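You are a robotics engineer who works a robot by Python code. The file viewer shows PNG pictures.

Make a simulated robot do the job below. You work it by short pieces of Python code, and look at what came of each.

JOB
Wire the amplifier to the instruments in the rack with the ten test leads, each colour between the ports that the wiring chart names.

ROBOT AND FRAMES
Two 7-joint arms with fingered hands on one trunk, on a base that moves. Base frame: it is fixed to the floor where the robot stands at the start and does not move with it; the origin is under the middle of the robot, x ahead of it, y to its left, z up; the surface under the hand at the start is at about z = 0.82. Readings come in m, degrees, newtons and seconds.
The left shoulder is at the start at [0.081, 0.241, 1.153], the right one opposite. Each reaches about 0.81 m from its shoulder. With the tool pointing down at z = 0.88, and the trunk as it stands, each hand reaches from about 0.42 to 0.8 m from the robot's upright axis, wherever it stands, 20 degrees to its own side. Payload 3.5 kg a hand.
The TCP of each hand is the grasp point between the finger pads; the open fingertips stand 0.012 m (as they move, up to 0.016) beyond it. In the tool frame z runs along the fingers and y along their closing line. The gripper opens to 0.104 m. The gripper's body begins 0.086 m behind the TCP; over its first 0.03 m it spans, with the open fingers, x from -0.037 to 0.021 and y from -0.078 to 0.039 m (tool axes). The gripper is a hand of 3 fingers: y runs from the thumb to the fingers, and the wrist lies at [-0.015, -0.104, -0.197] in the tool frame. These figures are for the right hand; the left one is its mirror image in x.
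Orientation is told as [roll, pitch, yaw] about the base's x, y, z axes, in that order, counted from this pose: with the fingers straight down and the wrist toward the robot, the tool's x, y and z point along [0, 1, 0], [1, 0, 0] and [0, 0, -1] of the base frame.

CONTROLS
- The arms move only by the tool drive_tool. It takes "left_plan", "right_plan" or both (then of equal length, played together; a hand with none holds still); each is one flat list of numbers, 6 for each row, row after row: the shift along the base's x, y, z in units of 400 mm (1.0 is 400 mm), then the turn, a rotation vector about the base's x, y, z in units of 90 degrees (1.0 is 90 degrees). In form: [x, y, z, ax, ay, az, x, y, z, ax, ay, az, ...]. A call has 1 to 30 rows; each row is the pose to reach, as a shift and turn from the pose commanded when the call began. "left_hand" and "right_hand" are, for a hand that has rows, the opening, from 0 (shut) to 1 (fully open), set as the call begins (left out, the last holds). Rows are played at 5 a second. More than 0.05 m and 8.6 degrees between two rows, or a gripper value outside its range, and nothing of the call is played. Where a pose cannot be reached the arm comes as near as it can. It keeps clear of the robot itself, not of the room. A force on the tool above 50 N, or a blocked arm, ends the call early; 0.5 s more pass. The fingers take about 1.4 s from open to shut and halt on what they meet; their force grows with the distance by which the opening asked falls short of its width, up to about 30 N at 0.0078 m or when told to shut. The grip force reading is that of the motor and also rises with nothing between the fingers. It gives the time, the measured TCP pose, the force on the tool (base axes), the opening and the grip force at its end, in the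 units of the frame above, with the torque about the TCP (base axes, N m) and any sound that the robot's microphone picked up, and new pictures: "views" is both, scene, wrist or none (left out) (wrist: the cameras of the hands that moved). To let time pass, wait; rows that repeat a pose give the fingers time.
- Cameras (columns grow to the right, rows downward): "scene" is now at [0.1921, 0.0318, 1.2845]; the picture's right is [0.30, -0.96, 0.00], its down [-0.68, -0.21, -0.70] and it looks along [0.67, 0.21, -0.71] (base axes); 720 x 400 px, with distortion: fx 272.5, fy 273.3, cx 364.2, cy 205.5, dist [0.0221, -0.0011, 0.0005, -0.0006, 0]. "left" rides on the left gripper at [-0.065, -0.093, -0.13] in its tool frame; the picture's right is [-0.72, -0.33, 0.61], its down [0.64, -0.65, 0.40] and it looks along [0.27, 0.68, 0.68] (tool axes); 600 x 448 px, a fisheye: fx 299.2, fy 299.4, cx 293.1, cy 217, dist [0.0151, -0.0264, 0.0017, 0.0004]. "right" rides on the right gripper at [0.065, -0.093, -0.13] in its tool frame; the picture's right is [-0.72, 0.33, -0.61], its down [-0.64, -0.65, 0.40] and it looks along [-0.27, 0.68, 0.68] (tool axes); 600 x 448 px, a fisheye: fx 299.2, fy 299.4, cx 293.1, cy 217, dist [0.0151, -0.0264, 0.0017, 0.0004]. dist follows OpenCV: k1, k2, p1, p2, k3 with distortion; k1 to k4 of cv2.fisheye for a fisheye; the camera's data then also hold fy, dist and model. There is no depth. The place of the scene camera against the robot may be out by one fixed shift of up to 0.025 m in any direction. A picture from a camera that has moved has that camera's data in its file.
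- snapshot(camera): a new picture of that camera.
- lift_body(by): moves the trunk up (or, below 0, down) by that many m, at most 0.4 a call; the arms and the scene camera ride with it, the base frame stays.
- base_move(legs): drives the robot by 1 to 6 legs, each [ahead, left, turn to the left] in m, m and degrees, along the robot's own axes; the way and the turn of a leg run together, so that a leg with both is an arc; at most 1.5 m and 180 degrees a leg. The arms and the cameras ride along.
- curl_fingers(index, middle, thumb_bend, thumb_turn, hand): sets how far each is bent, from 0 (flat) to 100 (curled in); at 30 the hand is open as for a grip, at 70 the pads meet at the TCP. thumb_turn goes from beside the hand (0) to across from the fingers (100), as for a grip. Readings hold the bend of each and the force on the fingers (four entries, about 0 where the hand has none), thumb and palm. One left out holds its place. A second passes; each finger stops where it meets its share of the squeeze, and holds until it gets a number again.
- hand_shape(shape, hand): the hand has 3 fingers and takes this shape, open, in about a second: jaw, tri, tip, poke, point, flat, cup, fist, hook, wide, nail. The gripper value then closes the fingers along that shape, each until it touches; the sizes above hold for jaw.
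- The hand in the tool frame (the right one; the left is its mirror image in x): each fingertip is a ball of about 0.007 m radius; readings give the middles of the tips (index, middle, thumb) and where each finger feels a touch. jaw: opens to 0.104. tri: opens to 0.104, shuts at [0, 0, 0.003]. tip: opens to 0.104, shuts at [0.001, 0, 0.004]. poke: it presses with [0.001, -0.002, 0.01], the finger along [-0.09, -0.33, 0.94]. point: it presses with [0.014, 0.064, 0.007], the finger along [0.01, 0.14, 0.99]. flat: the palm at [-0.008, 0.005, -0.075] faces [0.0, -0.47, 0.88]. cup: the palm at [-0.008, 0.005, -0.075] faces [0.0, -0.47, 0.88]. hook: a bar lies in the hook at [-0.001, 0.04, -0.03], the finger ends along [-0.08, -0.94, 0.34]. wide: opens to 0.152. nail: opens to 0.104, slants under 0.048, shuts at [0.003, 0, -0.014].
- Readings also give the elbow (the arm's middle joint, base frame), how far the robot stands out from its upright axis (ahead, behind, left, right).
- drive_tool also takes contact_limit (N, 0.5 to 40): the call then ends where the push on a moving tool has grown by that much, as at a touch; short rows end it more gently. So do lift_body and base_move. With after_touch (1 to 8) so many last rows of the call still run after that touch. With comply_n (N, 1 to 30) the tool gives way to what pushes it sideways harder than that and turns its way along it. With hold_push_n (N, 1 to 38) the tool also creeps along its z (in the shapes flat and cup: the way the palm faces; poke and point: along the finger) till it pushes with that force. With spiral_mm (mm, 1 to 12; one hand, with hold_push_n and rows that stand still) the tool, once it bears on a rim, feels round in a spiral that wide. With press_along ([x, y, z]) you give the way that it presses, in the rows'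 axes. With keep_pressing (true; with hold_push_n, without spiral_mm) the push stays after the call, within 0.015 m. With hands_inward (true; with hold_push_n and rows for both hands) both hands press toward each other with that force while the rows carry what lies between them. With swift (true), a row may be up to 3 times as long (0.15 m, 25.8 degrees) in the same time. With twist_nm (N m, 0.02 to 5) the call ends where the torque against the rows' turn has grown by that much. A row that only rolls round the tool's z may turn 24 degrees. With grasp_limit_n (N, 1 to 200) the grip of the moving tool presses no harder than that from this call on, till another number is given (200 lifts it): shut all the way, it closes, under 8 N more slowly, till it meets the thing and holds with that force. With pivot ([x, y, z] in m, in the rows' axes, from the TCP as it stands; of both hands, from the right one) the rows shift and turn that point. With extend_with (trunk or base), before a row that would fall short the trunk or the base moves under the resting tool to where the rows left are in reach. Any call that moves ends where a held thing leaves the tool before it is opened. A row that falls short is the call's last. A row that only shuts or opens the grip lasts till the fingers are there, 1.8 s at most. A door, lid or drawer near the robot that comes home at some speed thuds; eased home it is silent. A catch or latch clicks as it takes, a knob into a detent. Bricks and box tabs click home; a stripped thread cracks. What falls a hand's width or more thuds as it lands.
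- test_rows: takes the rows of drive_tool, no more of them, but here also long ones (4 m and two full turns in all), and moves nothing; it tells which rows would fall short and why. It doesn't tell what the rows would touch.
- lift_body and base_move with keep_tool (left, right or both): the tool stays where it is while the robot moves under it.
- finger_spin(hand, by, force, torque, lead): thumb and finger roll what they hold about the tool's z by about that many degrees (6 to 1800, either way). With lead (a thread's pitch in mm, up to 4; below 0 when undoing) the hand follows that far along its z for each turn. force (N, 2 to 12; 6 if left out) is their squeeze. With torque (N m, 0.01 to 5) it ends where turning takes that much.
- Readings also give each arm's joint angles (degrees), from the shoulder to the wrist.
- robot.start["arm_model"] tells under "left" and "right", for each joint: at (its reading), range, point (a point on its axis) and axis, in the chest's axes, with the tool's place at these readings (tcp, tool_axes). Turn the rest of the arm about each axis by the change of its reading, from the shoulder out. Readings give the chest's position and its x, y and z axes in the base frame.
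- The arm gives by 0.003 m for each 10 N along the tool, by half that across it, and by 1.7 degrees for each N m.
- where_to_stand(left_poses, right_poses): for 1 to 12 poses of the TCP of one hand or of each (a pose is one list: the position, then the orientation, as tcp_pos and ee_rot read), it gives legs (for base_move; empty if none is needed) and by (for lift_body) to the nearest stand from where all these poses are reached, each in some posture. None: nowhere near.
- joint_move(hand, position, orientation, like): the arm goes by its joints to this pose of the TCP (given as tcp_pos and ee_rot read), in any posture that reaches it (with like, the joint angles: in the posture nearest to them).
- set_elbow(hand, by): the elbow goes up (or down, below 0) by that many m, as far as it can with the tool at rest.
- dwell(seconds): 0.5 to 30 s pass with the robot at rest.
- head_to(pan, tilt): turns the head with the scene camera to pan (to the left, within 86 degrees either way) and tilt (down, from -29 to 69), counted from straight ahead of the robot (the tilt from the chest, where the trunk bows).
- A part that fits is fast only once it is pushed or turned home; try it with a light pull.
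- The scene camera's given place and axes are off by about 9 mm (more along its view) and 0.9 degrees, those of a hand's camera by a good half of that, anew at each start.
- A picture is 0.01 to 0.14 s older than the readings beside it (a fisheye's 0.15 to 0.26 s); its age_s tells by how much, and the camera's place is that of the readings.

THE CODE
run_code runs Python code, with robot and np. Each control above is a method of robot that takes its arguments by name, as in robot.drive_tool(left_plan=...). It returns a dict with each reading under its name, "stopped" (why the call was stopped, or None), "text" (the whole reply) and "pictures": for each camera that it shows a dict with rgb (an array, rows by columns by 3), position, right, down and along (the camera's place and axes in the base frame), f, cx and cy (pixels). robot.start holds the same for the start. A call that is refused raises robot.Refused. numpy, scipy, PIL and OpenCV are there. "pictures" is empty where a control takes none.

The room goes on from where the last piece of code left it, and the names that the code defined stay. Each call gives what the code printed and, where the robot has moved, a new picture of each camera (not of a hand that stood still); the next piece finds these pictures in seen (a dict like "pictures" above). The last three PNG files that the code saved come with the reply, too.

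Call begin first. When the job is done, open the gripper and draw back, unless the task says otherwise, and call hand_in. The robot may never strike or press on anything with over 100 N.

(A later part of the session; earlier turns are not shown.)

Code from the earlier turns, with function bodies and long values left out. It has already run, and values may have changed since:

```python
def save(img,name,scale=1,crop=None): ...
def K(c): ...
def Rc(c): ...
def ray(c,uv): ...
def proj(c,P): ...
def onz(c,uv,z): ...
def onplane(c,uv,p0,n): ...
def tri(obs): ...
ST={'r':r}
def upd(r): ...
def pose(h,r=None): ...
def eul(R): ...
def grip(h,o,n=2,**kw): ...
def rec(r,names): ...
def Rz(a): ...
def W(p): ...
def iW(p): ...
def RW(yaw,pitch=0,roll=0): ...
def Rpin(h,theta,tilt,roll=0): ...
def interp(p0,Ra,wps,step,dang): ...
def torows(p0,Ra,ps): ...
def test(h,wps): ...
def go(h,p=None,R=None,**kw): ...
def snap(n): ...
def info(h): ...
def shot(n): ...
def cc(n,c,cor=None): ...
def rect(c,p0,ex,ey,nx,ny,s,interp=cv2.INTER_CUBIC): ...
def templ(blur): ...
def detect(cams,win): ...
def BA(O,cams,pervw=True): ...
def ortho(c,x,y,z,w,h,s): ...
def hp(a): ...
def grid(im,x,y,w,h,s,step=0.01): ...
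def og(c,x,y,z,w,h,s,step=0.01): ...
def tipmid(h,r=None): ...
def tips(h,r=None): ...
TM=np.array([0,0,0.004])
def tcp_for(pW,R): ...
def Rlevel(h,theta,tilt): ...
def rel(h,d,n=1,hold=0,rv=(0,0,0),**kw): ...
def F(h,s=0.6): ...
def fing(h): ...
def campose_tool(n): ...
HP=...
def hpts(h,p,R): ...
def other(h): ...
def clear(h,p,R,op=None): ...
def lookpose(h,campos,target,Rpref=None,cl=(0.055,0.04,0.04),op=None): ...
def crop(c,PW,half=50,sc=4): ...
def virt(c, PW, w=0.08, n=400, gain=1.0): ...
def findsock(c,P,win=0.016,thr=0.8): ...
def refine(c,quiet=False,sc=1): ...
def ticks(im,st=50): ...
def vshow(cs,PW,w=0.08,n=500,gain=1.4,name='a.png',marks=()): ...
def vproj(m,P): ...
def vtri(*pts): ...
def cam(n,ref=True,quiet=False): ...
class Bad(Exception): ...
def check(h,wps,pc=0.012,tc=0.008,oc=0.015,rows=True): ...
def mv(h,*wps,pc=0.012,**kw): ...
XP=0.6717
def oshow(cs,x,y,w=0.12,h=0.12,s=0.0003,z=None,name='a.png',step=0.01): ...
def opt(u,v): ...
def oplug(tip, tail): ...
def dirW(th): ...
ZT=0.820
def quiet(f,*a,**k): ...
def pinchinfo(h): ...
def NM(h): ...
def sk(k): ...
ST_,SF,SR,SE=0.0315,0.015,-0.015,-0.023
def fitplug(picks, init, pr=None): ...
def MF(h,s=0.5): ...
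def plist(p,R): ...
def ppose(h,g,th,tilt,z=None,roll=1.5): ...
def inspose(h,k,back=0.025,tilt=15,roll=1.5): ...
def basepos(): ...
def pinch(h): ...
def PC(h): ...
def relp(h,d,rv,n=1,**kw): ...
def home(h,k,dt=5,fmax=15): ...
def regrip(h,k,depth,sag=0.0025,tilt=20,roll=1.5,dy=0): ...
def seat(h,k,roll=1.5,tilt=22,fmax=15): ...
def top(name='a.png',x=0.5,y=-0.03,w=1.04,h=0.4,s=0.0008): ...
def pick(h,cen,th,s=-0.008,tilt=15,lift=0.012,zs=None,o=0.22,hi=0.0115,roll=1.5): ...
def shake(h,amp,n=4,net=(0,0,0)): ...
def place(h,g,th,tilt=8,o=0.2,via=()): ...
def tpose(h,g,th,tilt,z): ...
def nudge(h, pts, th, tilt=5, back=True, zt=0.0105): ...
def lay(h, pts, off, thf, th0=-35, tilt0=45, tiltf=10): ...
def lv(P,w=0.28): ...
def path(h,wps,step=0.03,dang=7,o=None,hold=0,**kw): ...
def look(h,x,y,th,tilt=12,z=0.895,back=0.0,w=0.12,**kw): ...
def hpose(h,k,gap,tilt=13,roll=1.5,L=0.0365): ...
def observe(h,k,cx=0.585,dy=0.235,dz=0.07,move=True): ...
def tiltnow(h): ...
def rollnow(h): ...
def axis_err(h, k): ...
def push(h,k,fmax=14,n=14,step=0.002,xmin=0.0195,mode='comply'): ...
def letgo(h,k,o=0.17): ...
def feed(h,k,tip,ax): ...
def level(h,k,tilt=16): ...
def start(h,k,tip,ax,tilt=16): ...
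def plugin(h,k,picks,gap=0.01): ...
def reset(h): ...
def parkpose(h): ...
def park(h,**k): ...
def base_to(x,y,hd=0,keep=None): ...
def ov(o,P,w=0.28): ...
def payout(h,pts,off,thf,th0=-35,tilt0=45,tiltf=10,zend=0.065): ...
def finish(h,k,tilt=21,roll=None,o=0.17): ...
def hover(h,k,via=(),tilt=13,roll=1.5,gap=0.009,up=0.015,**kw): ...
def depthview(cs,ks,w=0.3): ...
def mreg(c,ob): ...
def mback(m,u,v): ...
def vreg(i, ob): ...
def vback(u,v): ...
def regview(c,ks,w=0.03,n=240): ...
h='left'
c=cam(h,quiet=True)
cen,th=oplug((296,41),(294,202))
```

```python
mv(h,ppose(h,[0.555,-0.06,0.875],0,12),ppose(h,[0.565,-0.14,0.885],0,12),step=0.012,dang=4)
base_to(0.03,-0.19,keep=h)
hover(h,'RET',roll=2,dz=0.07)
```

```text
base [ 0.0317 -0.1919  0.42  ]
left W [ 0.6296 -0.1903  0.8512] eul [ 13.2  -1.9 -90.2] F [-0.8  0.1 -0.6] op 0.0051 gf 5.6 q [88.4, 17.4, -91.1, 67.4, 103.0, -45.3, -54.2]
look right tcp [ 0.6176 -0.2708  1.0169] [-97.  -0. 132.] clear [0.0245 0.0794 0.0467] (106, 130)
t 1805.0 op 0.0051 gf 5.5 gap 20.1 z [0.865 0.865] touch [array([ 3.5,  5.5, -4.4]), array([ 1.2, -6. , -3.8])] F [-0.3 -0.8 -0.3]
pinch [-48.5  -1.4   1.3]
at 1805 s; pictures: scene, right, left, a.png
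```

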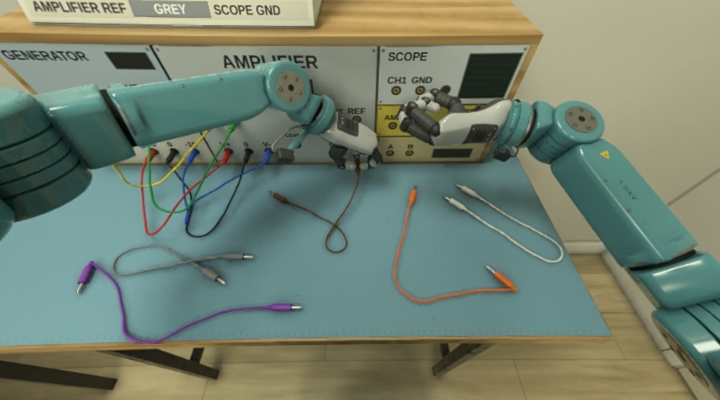

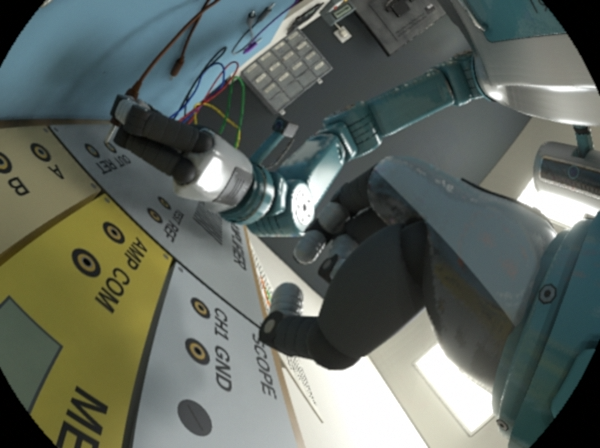

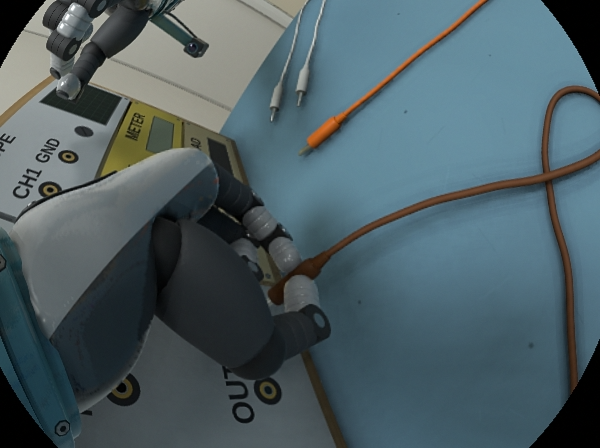

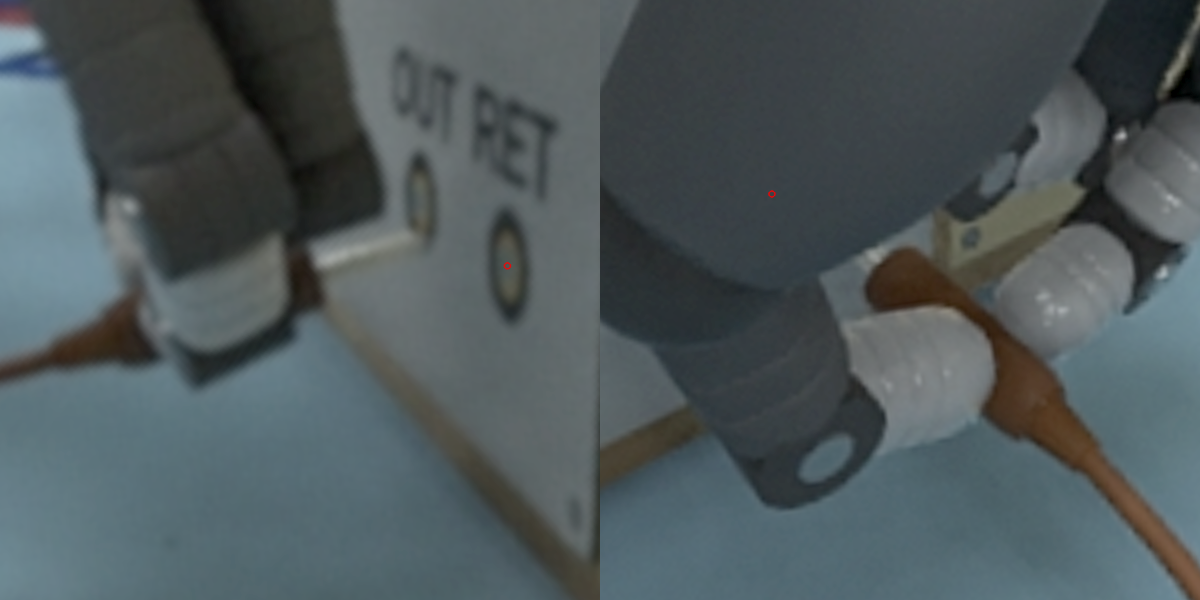

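```python
plugin(h,'RET',[(422,241,ST_),(316,272,SF),(48,357,SE),(1090,458,SE),(888,272,SF),(871,257,None)],0.012)
```

```text
tip [ 0.6588 -0.1863  0.8676] yaw 2.3 pitch 13.2 res [-0.1 -0.1 -0.3  0.2  0.3 -0.   0.2 -0.  -0.2 -0.   0. ]
offset mm [13.1 -0.8 -4.6]
contact depth 4.1 [-1.8  0.4 -0.3] L 35.2
level [ 0.1 -7.1] [-2.5 -0.  -1.7] [-29.3  -1.4   3.2]
x-28.9 e-0.7,-0.9 F-4.4,-0.8,-2.1 T0.04 | x-27.0 e-0.9,-1.1 F-3.7,-0.3,-2.2 T0.05 | x-25.3 e-0.3,-0.2 F-2.6,-1.1,-3.2 T0.07 | x-25.2 e-0.4,-0.2 F-4.8,0.5,-2.4 T0.05 | x-25.2 e-0.3,-0.2 F-7.3,-0.6,-2.1 T0.02 | x-23.1 e0.2,0.4 F-8.3,0.3,-2.2 T0.02 | 
t 1828.4 op 0.0015 gf 30.0 gap 17.0 z [0.8681 0.8668] touch [array([ 3.2,  3.7, -4.1]), array([ 3.4, -4.4, -3.6])] F [-7.8  0.5 -1.8]
depth 11.2 roll 1.8
x-37.2 e-0.8,-1.6 F-6.8,0.2,-0.3 T0.06 | x-36.2 e-2.0,-2.1 F-8.7,-0.8,-0.1 T0.05 | x-37.1 e-1.7,-2.8 F-11.2,-0.8,-0.5 T0.07 | x-30.9 e-1.3,-2.9 F-7.8,-1.6,-0.1 T0.10 | x-30.8 e-1.5,-2.4 F-11.6,-0.0,-0.4 T0.06 | x-30.6 e-0.4,-3.1 F-16.3,1.3,-0.6 T0.16 | x-30.4 e-0.5,-3.1 F-19.2,0.9,-0.8 T0.16 | 
t 1844.2 op 0.0015 gf 30.0 gap 15.9 z [0.8639 0.8665] touch [array([ 2.2,  4.5, -0.7]), array([ 3. , -3.5, -1.4])] F [-18.7   1.6   0.1]
at 1850 s; pictures: scene, left, a.png
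```

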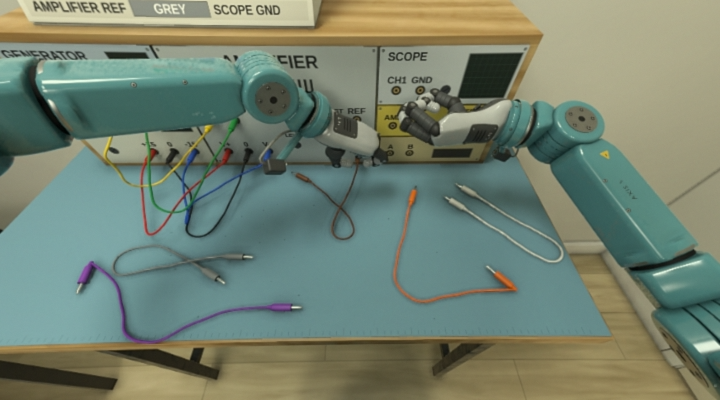

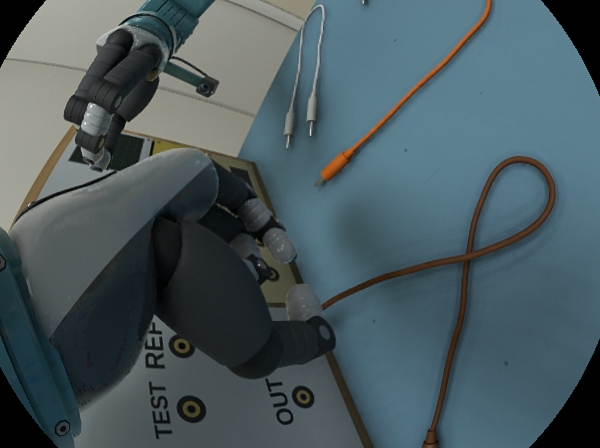

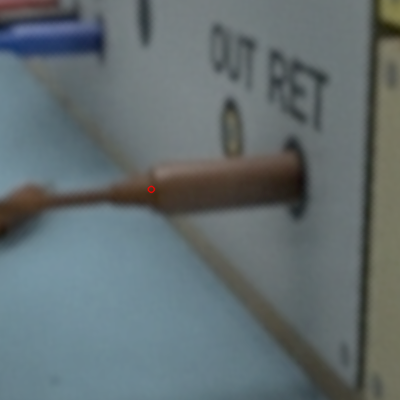

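```python
park('right');rel(h,[-0.01,0,0.05],n=2)
base_to(0.02,-0.27,keep=h)
c=look(h,0.572,-0.297,-18,z=0.90,w=0.12);info(h)
```

```text
base [ 0.0216 -0.267  -0.08  ]
left W [ 0.5761 -0.2993  0.8835] eul [  12.    -1.5 -107.9] F [1.1 0.1 0.4] op 0.0196 gf 0.0 q [90.6, 14.5, -87.5, 68.3, 110.3, -57.0, -67.4]
at 1860 s; pictures: scene, right, left, a.png
```

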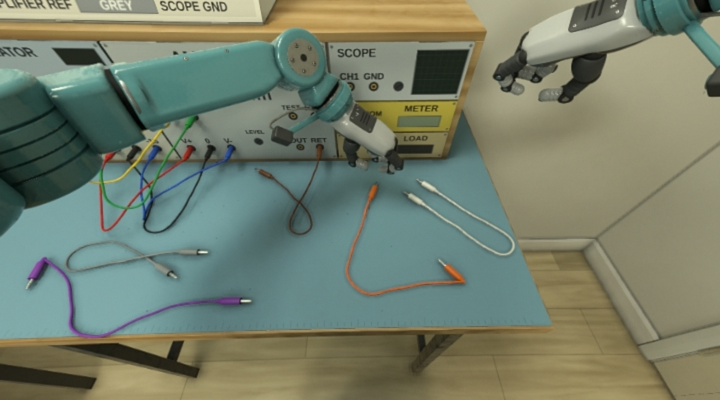

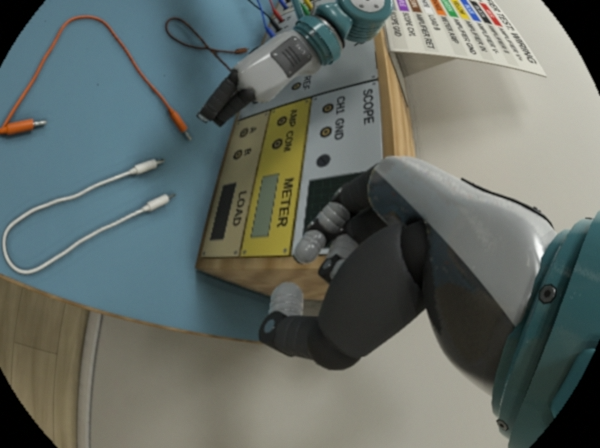

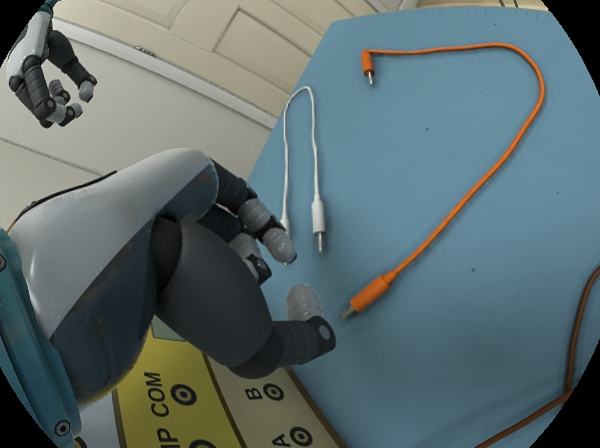

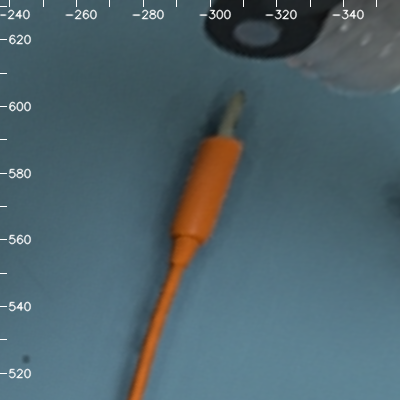

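```python
cen,th=oplug((241,90),(178,265))
pick(h,cen,th,s=-0.006,tilt=12)
mv(h,ppose(h,[0.56,-0.29,0.875],-15,12),ppose(h,[0.555,-0.24,0.90],-5,12),ppose(h,[0.555,-0.15,0.905],0,12),step=0.012,dang=4);pinchinfo(h)
base_to(0.03,-0.15,keep=h)
hover(h,'OUT',roll=8,dz=0.08)
```

```text
plug [ 0.5753 -0.2988  0.8255] -19.8 len 0.0558
t 1866.9 op 0.0066 gf 5.7 gap 21.0 z [0.8278 0.8293] touch [array([-0.1,  2.6, -2.5]), array([-1.5, -6.2, -2.9])] F [ 0.7 -1.4  2.6]
t 1869.9 op 0.0046 gf 5.3 gap 19.6 z [0.8373 0.839 ] touch [array([ 3. ,  3.8, -2.6]), array([-1.4, -4.7, -4. ])] F [0.2 0.  0.1]
t 1873.8 op 0.0046 gf 5.9 gap 19.2 z [0.9032 0.9044] touch [array([ 2. ,  4.7, -1.5]), array([ 1.1, -4.9, -2.7])] F [0.3 0.3 0.8]
base [ 0.0301 -0.1473 -0.18  ]
left W [ 0.6323 -0.1482  0.8491] eul [ 13.   -7.9 -90.1] F [-0.3  0.  -0.5] op 0.0046 gf 5.6 q [83.5, 19.1, -85.0, 66.2, 105.5, -44.5, -60.4]
look right tcp [ 0.6187 -0.2259  1.0211] [-95.   1. 132.] clear [0.0234 0.0897 0.0568] (106, 130)
t 1884.8 op 0.0037 gf 5.5 gap 20.6 z [0.8639 0.8621] touch [array([ 3.7,  5. , -4.2]), array([ 1.6, -6.7, -3.1])] F [ 0.4 -0.3  0.5]
pinch [-46.8  -0.   -0.1]
at 1885 s; pictures: scene, right, left, a.png
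```

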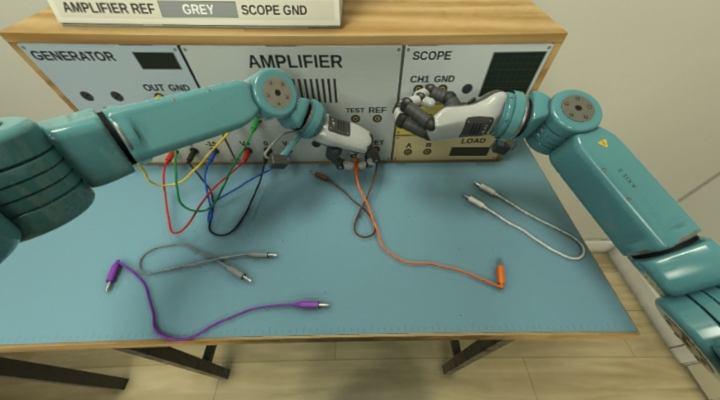

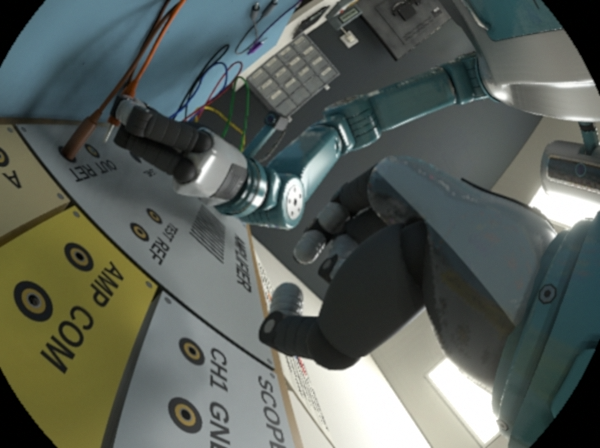

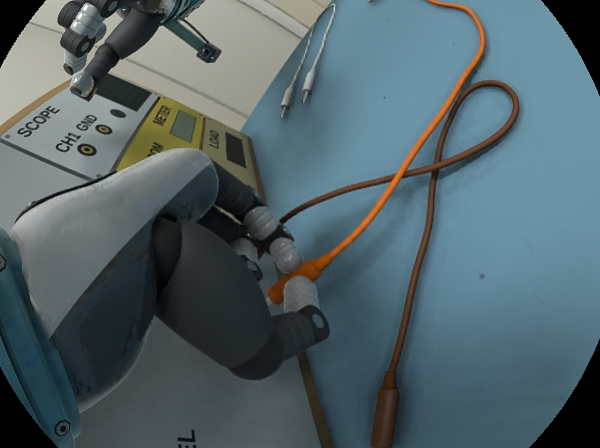

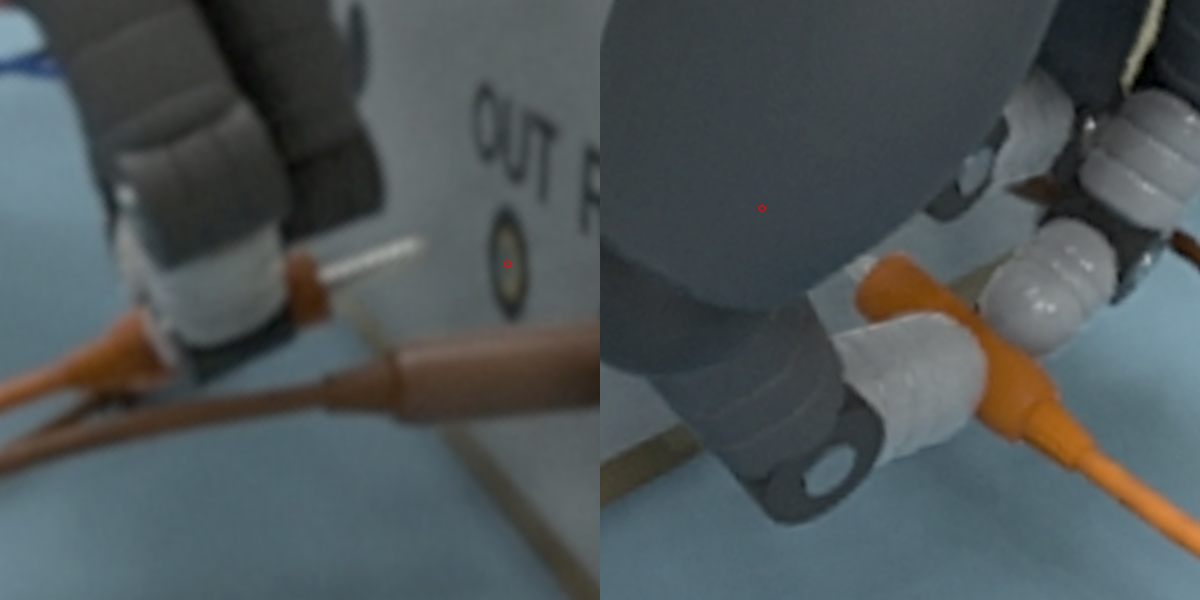

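```python
plugin(h,'OUT',[(425,245,ST_),(320,282,SF),(60,376,SE),(1085,457,SE),(877,278,SF),(858,265,None)],0.012)
```

```text
tip [ 0.6596 -0.1437  0.8667] yaw 1.5 pitch 15.7 res [-0.  -0.1 -0.1  0.   0.2 -0.   0.2  0.  -0.3 -0.2  0.2]
offset mm [12.2 -1.4 -3.8]
contact depth 5.2 [-2.4  0.1 -0.2] L 34.3
level [-2.1 -8.5] [-2.5  0.1 -1.3] [-29.    0.7   3.2]
x-28.0 e-1.9,-1.3 F-3.1,-1.8,-1.6 T0.03 | x-26.5 e-0.3,-0.8 F-2.7,-2.8,-1.9 T0.05 | x-25.3 e0.1,0.1 F-2.8,-1.8,-1.9 T0.05 | x-23.4 e-0.8,-0.8 F-5.1,-2.2,-1.0 T0.05 | 
t 1902.7 op 0.0017 gf 30.0 gap 19.5 z [0.8662 0.8673] touch [array([ 5.8,  4.4, -3.7]), array([ 3.3, -5.3, -5.3])] F [-5.2 -0.9 -0.4]
depth 9.9 roll 8.0
x-36.5 e-0.4,-2.5 F-4.3,0.1,-0.4 T0.04 | x-35.2 e0.1,-1.5 F-7.2,0.0,-0.6 T0.07 | x-34.7 e-0.0,-1.4 F-9.0,-0.0,-0.5 T0.05 | x-33.1 e-1.0,-2.4 F-10.3,1.0,0.1 T0.10 | x-29.6 e0.2,-2.8 F-8.3,-0.0,-0.1 T0.08 | x-28.7 e-2.4,-2.1 F-11.6,0.4,-0.3 T0.11 | x-28.9 e-0.7,-1.6 F-15.1,0.7,-0.3 T0.08 | x-28.5 e-1.0,-2.2 F-19.2,1.5,0.2 T0.16 | 
t 1918.8 op 0.0027 gf 30.6 gap 18.1 z [0.866  0.8656] touch [array([ 4.6,  4.9, -4.1]), array([ 4.3, -4.2, -4.7])] F [-18.9   0.    0.9]
at 1924 s; pictures: scene, left, a.png
```

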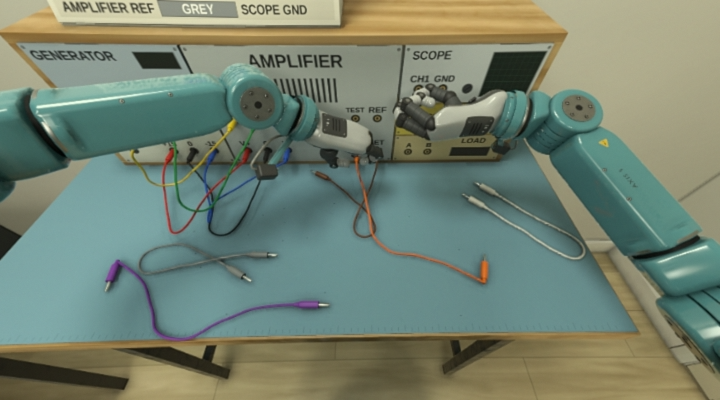

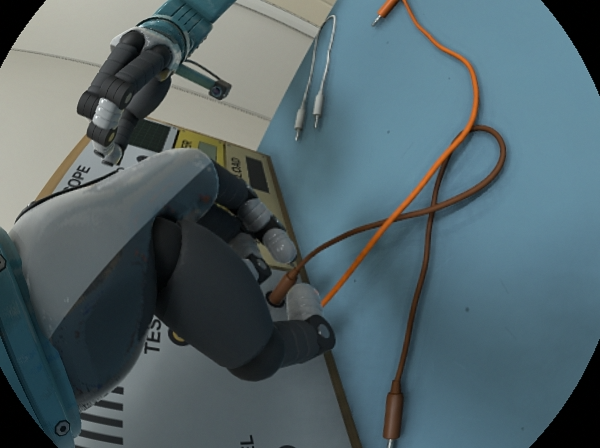

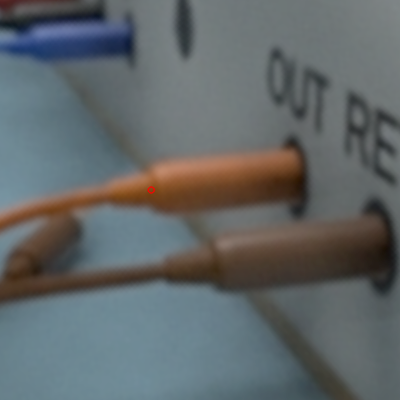

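```python
park('right');rel(h,[-0.01,0,0.05],n=2)
base_to(0.02,-0.31,keep=h)
c=look(h,0.552,-0.385,45,z=0.90,w=0.14);info(h)
```

```text
base [ 0.0193 -0.3104  0.52  ]
left W [ 0.5563 -0.381   0.8859] eul [ 11.9  -1.2 -45.1] F [-0.2 -0.   0.1] op 0.0177 gf 0.0 q [91.4, 8.8, -93.1, 91.6, 46.8, -63.9, 43.6]
at 1937 s; pictures: scene, right, left, a.png
```

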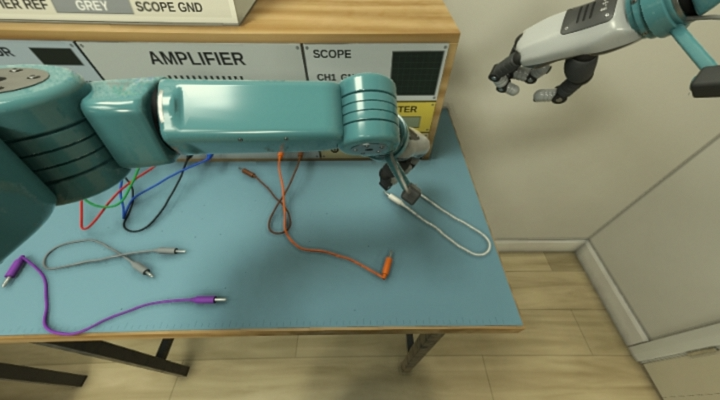

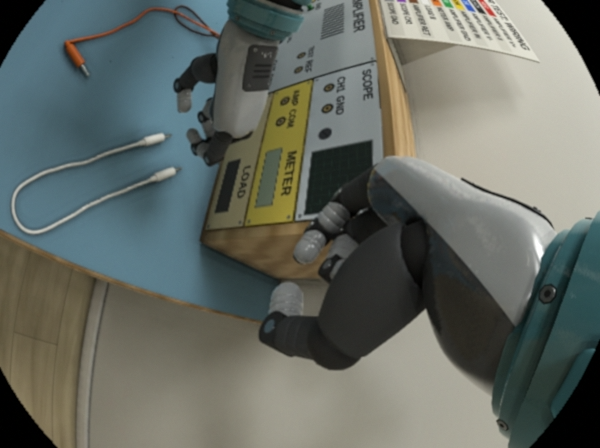

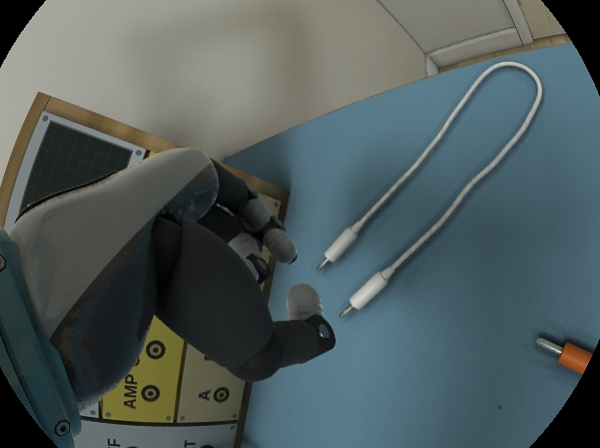

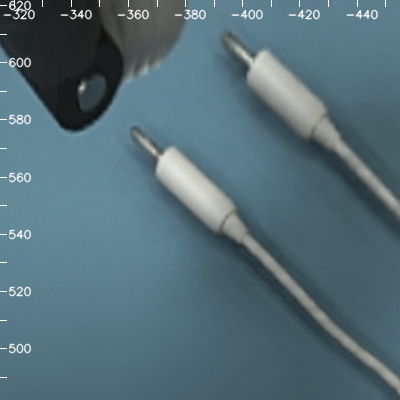

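```python
c=cam('scene',quiet=True)
for uv in [(582,252),(630,350),(690,398),(500,253)]:
    e=ray(c,np.array(uv,float));o=c['position'];print(uv,iW(o+e*(-o[2]/e[2])))
print(iW(np.array(ST['r']['right_elbow'])), basepos())
cen,th=oplug((132,127),(243,240))
pick(h,cen,th,s=-0.006,tilt=12)
```

```text
(582, 252) [ 0.8616 -1.4458  0.    ]
(630, 350) [ 0.418  -1.4096  0.    ]
(690, 398) [ 0.2613 -1.5286  0.    ]
(500, 253) [ 0.8604 -1.0275  0.    ]
[ 0.2779 -0.7955  1.1116] [ 0.0194 -0.3105  0.52  ]
plug [ 0.5551 -0.3833  0.8255] 44.5 len 0.0554
t 1944.5 op 0.0064 gf 6.5 gap 21.3 z [0.8264 0.8283] touch [array([-1.7,  2.5, -4.5]), array([ 4.2, -2.9, -3.2])] F [ 1.2 -0.7  2.9]
t 1947.5 op 0.0049 gf 6.1 gap 19.9 z [0.8374 0.8383] touch [array([-0.7,  6.7, -3.7]), array([ 4. , -1.8, -3.5])] F [ 1.1  1.1 -0.2]
at 1948 s; pictures: scene, left
```

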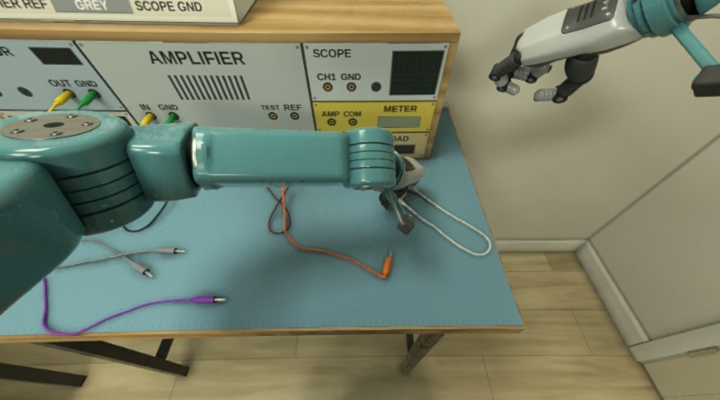

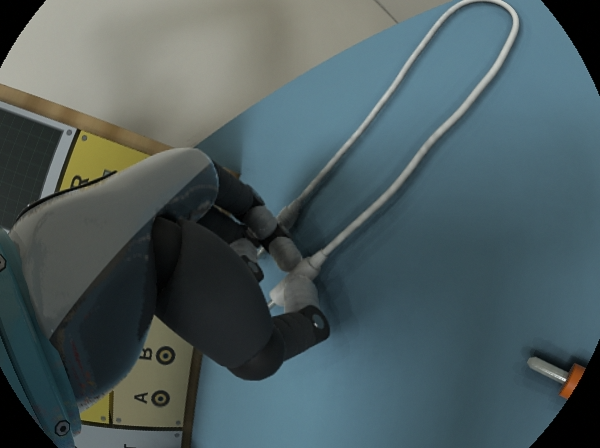

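```python
mv(h,ppose(h,[0.545,-0.37,0.865],40,12),ppose(h,[0.55,-0.305,0.875],5,12),step=0.012,dang=4);pinchinfo(h)
base_to(0.03,-0.30,keep=h)
hover(h,'B',roll=2,dz=0.07)
```

```text
t 1950.4 op 0.0049 gf 5.1 gap 19.9 z [0.8736 0.8746] touch [array([ 2.5,  4.6, -3.5]), array([ 2.1, -5.9, -3.9])] F [-0.1  0.1  0.4]
base [ 0.0315 -0.2983 -0.48  ]
left W [ 0.6331 -0.2993  0.8448] eul [ 12.7  -1.7 -90. ] F [-0.1  0.   1. ] op 0.0049 gf 5.5 q [86.8, 17.0, -89.1, 65.1, 102.3, -46.6, -55.6]
look right tcp [ 0.6177 -0.3829  1.0088] [-97.  -0. 132.] clear [0.0245 0.0713 0.0478] (106, 130)
t 1959.0 op 0.0049 gf 5.4 gap 19.9 z [0.8578 0.8586] touch [array([ 3.3,  5.6, -3.1]), array([ 1.8, -5.5, -4.1])] F [ 0.3 -0.3  0.2]
pinch [-45.    1.5   3.1]
at 1959 s; pictures: scene, right, left, a.png
```

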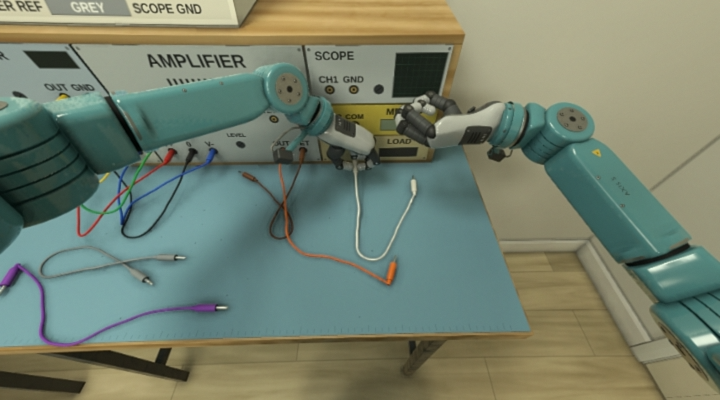

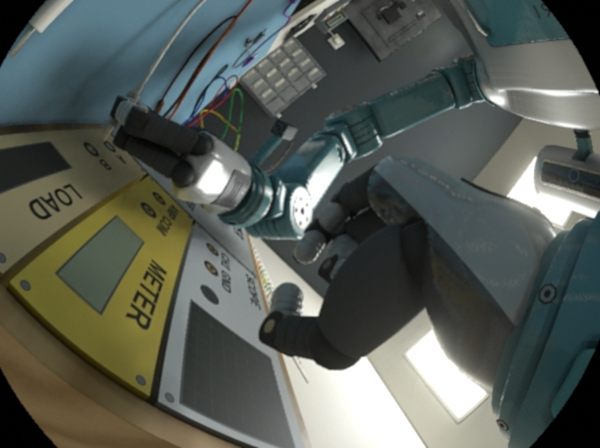

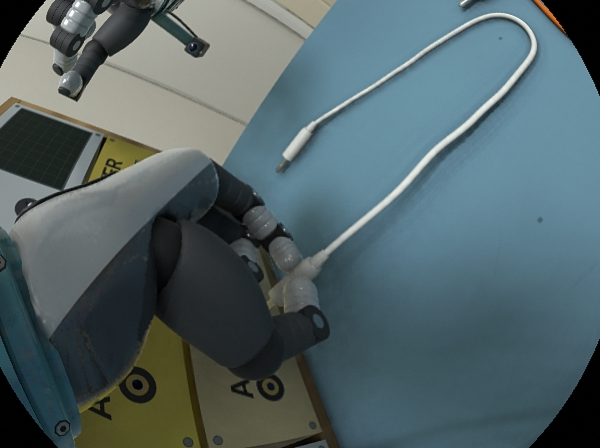

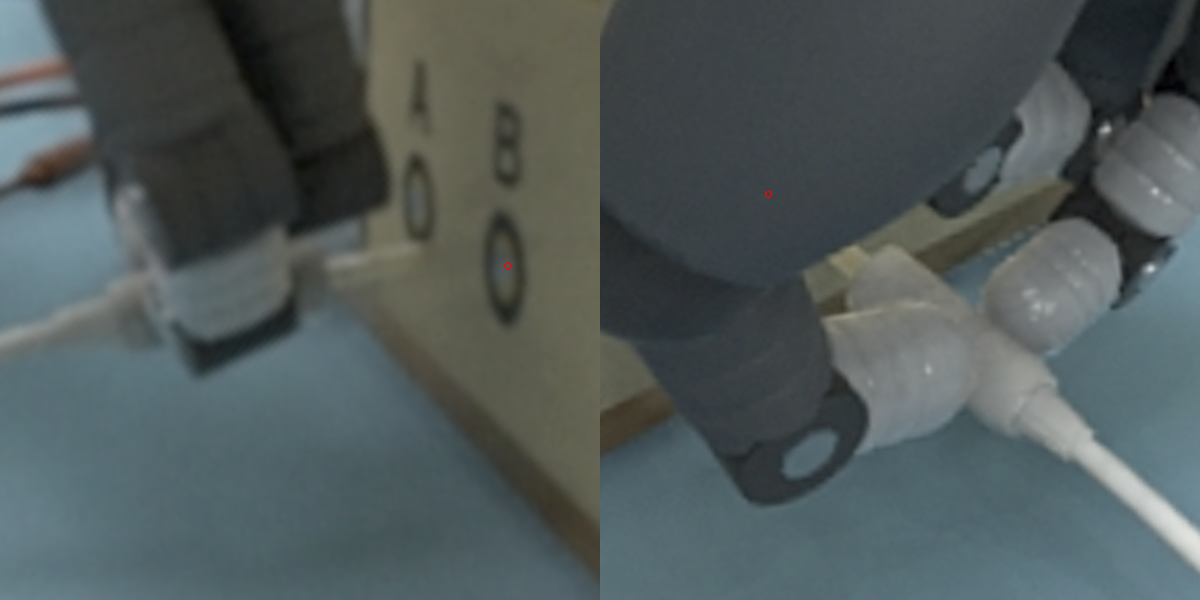

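```python
vreg(0,[('B',505,268),('A',420,199)])
plugin(h,'B',[(431,254,ST_),(325,272,SF),(52,333,SE),(1083,446,SE),(869,275,SF),(846,261,None)],0.012)
```

```text
mreg [ 0.1  1.6  0.9  7.8 -1.3 -1.9] [ 0.05  0.11 -0.05 -0.12]
tip [ 0.6611 -0.2964  0.8572] yaw 2.6 pitch 7.9 res [-0.2 -0.3 -0.4  0.4  0.3 -0.1  0.5  0.  -0.2 -0.2  0.2]
offset mm [11.  -2.9 -2.2]
contact depth 3.8 [-2.6 -0.  -0.3] L 33.6
level [-3.  -4.6] [-1.4  0.2 -0.4] [-29.   -1.    3.4]
x-28.5 e0.1,0.2 F-1.9,-0.8,-2.8 T0.05 | x-29.3 e-0.2,-0.0 F-3.7,-0.7,-2.1 T0.06 | x-26.3 e0.0,0.2 F-2.2,-1.2,-1.7 T0.04 | x-23.8 e-0.0,-0.6 F-3.0,-0.1,-2.4 T0.04 | x-23.4 e-0.1,-0.5 F-5.0,-0.4,-2.3 T0.07 | x-23.1 e0.9,0.5 F-8.0,-0.2,-1.6 T0.03 | 
t 1977.5 op 0.0008 gf 30.2 gap 18.3 z [0.8597 0.8595] touch [array([ 2.8,  3.7, -3.6]), array([ 2.4, -4.2, -4.7])] F [-7.7 -1.  -0.8]
depth 9.5 roll 1.8
x-40.8 e1.3,-4.0 F-8.9,2.2,-0.6 T0.08 | x-39.4 e1.4,-3.4 F-10.4,2.0,-0.3 T0.14 | x-35.1 e0.6,-2.7 F-8.2,1.8,-0.7 T0.09 | x-34.7 e0.8,-2.9 F-11.8,2.4,-0.1 T0.15 | x-35.2 e2.2,-3.5 F-14.1,1.1,-0.3 T0.16 | x-35.1 e2.1,-3.6 F-18.9,2.5,-0.1 T0.23 | 
t 1991.6 op 0.0003 gf 30.1 gap 7.3 z [0.8553 0.8559] touch [None, None] F [-18.9   1.2   0.5]
at 1997 s; pictures: scene, left, a.png
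```

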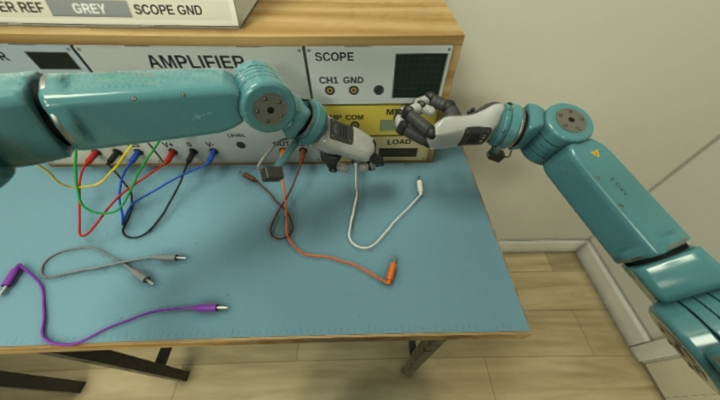

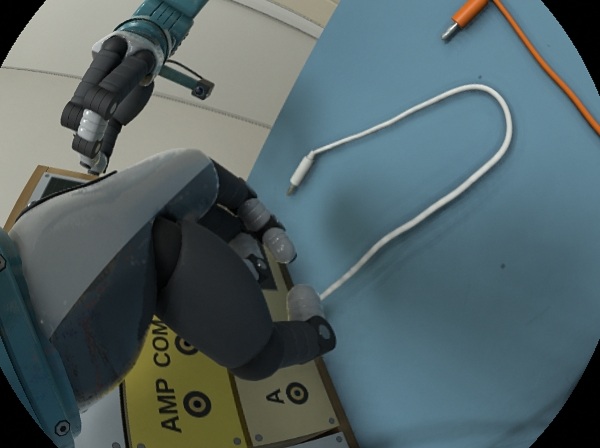

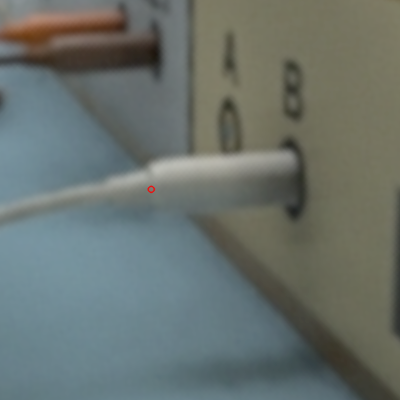

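```python
park('right');rel(h,[-0.03,0,0.09],n=3)
base_to(0.02,-0.14)
c=cam('scene',quiet=True);oshow([c],0.52,-0.2,0.6,0.35,0.0006,step=0.025,name='b.png')
c=look(h,0.595,-0.07,48,z=0.91,w=0.14,tilt=12);info(h)
```

```text
base [ 0.018  -0.1423  0.52  ]
left W [ 0.599  -0.0664  0.8968] eul [ 11.9  -1.3 -41.9] F [ 0.1 -0.4 -0.1] op 0.0188 gf 0.0 q [97.6, 31.0, -97.9, 98.5, 55.2, -53.2, 34.6]
at 2008 s; pictures: scene, right, left, b.png, a.png
```

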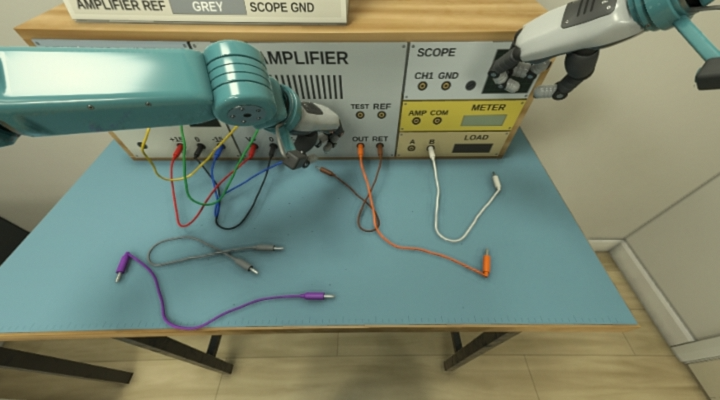

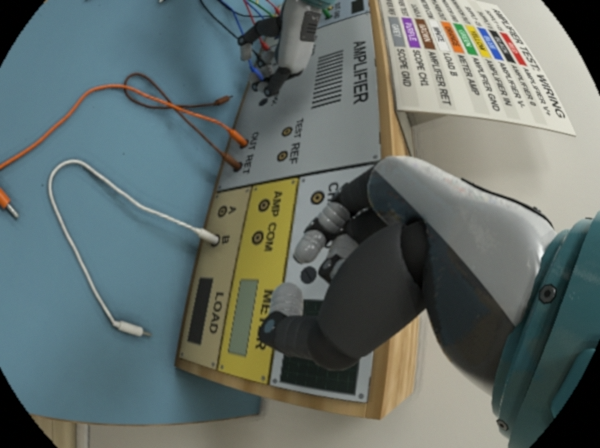

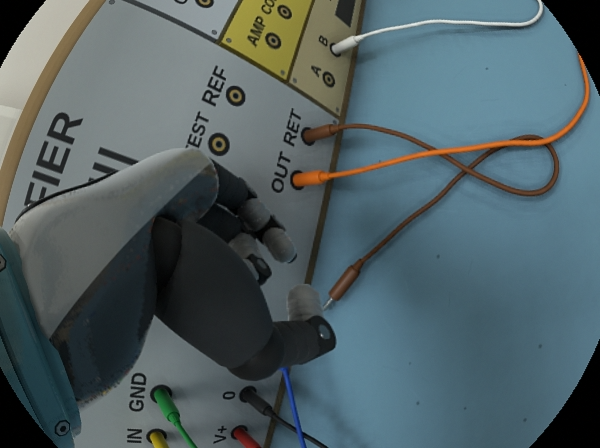

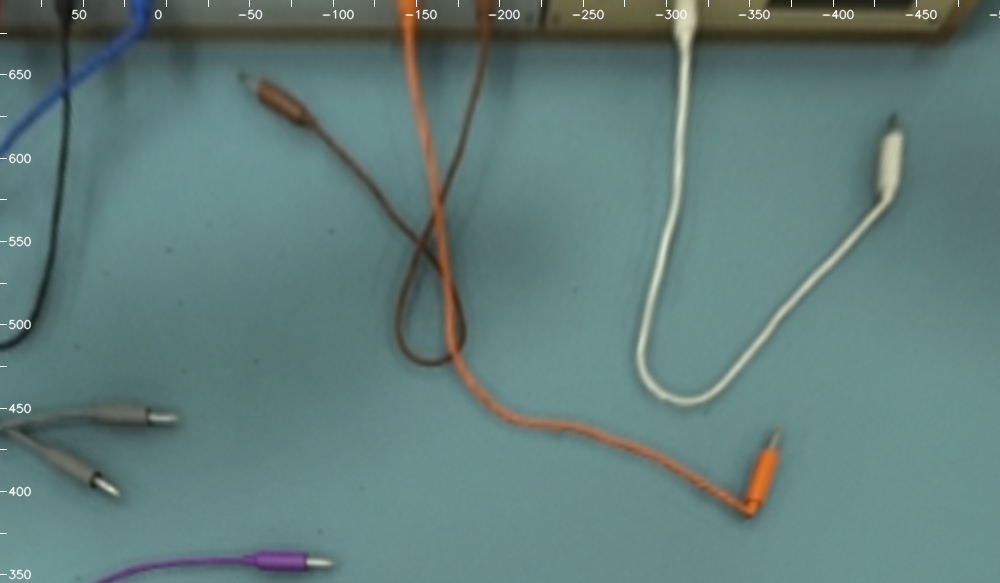

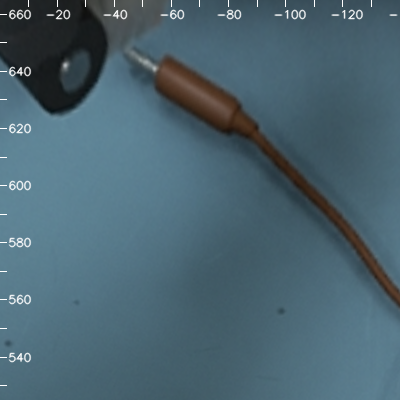

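```python
cen,th=oplug((124,47),(257,133))
print(HP)
for t in(12,15):
  for dth in(0,8):
    p,R=ppose(h,cen-dirW(th)*0.006,th+dth,t,ZT+0.006);P,rad=hpts(h,p,R);print(t,dth,np.round((XP-P[:,0]-rad)*1000))
print(ST['r']['left_fingertips'])
```

```text
plug [ 0.6314 -0.0698  0.8255] 57.1 len 0.0554
[[ 0.     0.022  0.004  0.012]
 [ 0.    -0.022  0.004  0.012]
 [ 0.     0.045 -0.03   0.016]
 [-0.015  0.04  -0.03   0.016]
 [ 0.    -0.04  -0.03   0.018]
 [ 0.     0.04  -0.07   0.022]
 [-0.02   0.04  -0.07   0.02 ]
 [ 0.    -0.04  -0.075  0.028]
 [-0.008  0.    -0.1    0.035]
 [-0.008 -0.04  -0.125  0.04 ]
 [-0.015 -0.075 -0.16   0.05 ]
 [-0.015 -0.104 -0.197  0.06 ]
 [ 0.07  -0.1   -0.14   0.03 ]
 [ 0.04  -0.1   -0.16   0.02 ]]
12 0 [  8.  45. -11. -14.  59.  -7. -16.  55.  13.  45.  66.  85. 149. 146.]
12 8 [  7.  47. -14. -15.  61. -11. -17.  56.  13.  47.  69.  90. 144. 144.]
15 0 [  8.  45. -10. -14.  59.  -5. -14.  57.  16.  48.  70.  90. 152. 149.]
15 8 [  7.  47. -13. -15.  62. -10. -16.  58.  14.  49.  73.  94. 147. 147.]
[[-0.0014, 0.0185, -0.0134], [0.0098, -0.0036, -0.0474], [-0.0031, -0.017, -0.0151]]
at 2008 s; pictures: none, as the robot has not moved
```

```python
print(TM)
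for t in(20,25,30):
    p,R=tpose(h,[0.651,-0.073],3,t,ZT+0.0105);P,rad=hpts(h,p,R);print(t,np.round((XP-P[:,0]-rad)*1000))
    print([ (k,round(min(min(np.linalg.norm(P-(sk(k)-[d,0,0]),axis=1)-rad) for d in(0,0.01,0.02,0.03,0.04,0.06))-0.0055,4)) for k in('OUT','VM')])
print(check(h,[tpose(h,[0.651,-0.073],3,25,ZT+0.06),tpose(h,[0.651,-0.073],3,25,ZT+0.0105)],pc=0.005))
```

```text
[0.    0.    0.004]
20 [  8.  10.  14.   0.  16.  22.   5.  22.  14.  19.  17.  21. 111.  99.]
[('OUT', np.float64(0.0051)), ('VM', np.float64(0.0115))]
25 [  8.  10.  17.   3.  19.  28.  12.  28.  22.  30.  30.  37. 120. 111.]
[('OUT', np.float64(0.0052)), ('VM', np.float64(0.0116))]
30 [  8.  10.  19.   7.  22.  34.  18.  34.  31.  40.  44.  54. 128. 122.]
[('OUT', np.float64(0.0054)), ('VM', np.float64(0.0117))]
True
at 2008 s; pictures: scene
```

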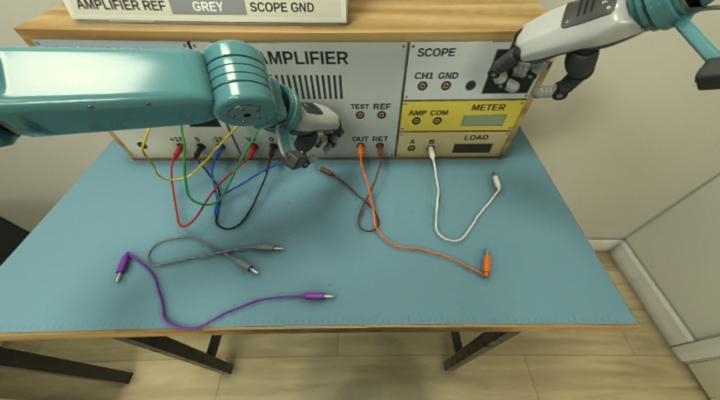

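```python
mv(h,ppose(h,[0.585,-0.073,0.90],3,22))
upd(robot.hand_shape(shape='tip',hand=h));grip(h,0,n=6,grasp_limit_n=3)
mv(h,tpose(h,[0.62,-0.073],3,28,ZT+0.04),tpose(h,[0.64,-0.073],3,28,ZT+0.03),pc=0.005,step=0.01)
quiet(go,h,*tpose(h,[0.651,-0.073],3,28,ZT+0.026),step=0.003,contact_limit=2);print(tips(h),ST['r']['stopped'])
r=quiet(go,h,*tpose(h,[0.651,-0.073],3,28,ZT+0.0105),step=0.003,contact_limit=2.5);print(tips(h),r['stopped'])
```

```text
[[ 0.6485 -0.0778  0.8448]
 [ 0.6321 -0.0722  0.8994]
 [ 0.6501 -0.0681  0.8469]] None
[[ 0.6487 -0.0747  0.8275]
 [ 0.6325 -0.0696  0.8821]
 [ 0.6507 -0.0644  0.8294]] None
at 2022 s; pictures: scene, left
```

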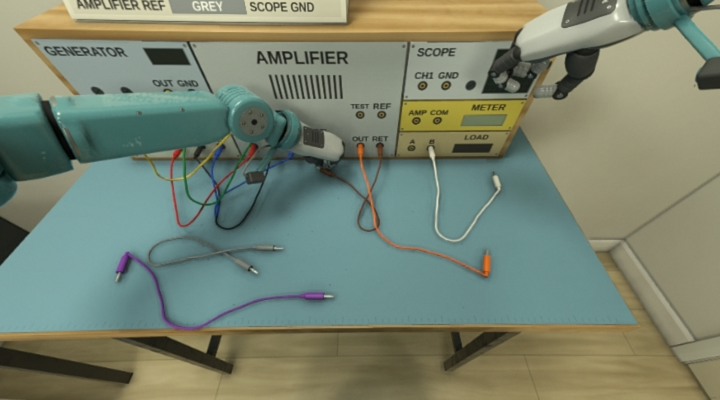

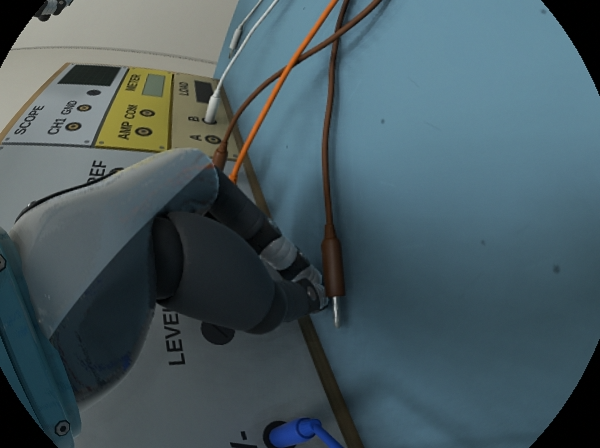

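```python
path(h,[tpose(h,[0.635,-0.074],-3,28,ZT+0.0115),tpose(h,[0.61,-0.068],-20,25,ZT+0.0115),tpose(h,[0.585,-0.058],-25,22,ZT+0.0115)],step=0.004,dang=3,contact_limit=5);print(tips(h))
rel(h,[0.004,0,0.06],n=4)
upd(robot.hand_shape(shape='nail',hand=h));grip(h,0.22,grasp_limit_n=30)
c=look(h,0.57,-0.06,45,z=0.905,w=0.14,tilt=12);info(h)
```

```text
[[ 0.5803 -0.0597  0.83  ]
 [ 0.5735 -0.0498  0.886 ]
 [ 0.5869 -0.0516  0.8317]]
left W [ 0.5771 -0.0554  0.893 ] eul [ 12.2  -1.9 -45. ] F [ 0.1 -0.5  0.2] op 0.0239 gf 0.1 q [99.8, 35.2, -101.4, 105.3, 54.0, -50.7, 35.8]
at 2036 s; pictures: scene, left, a.png
```

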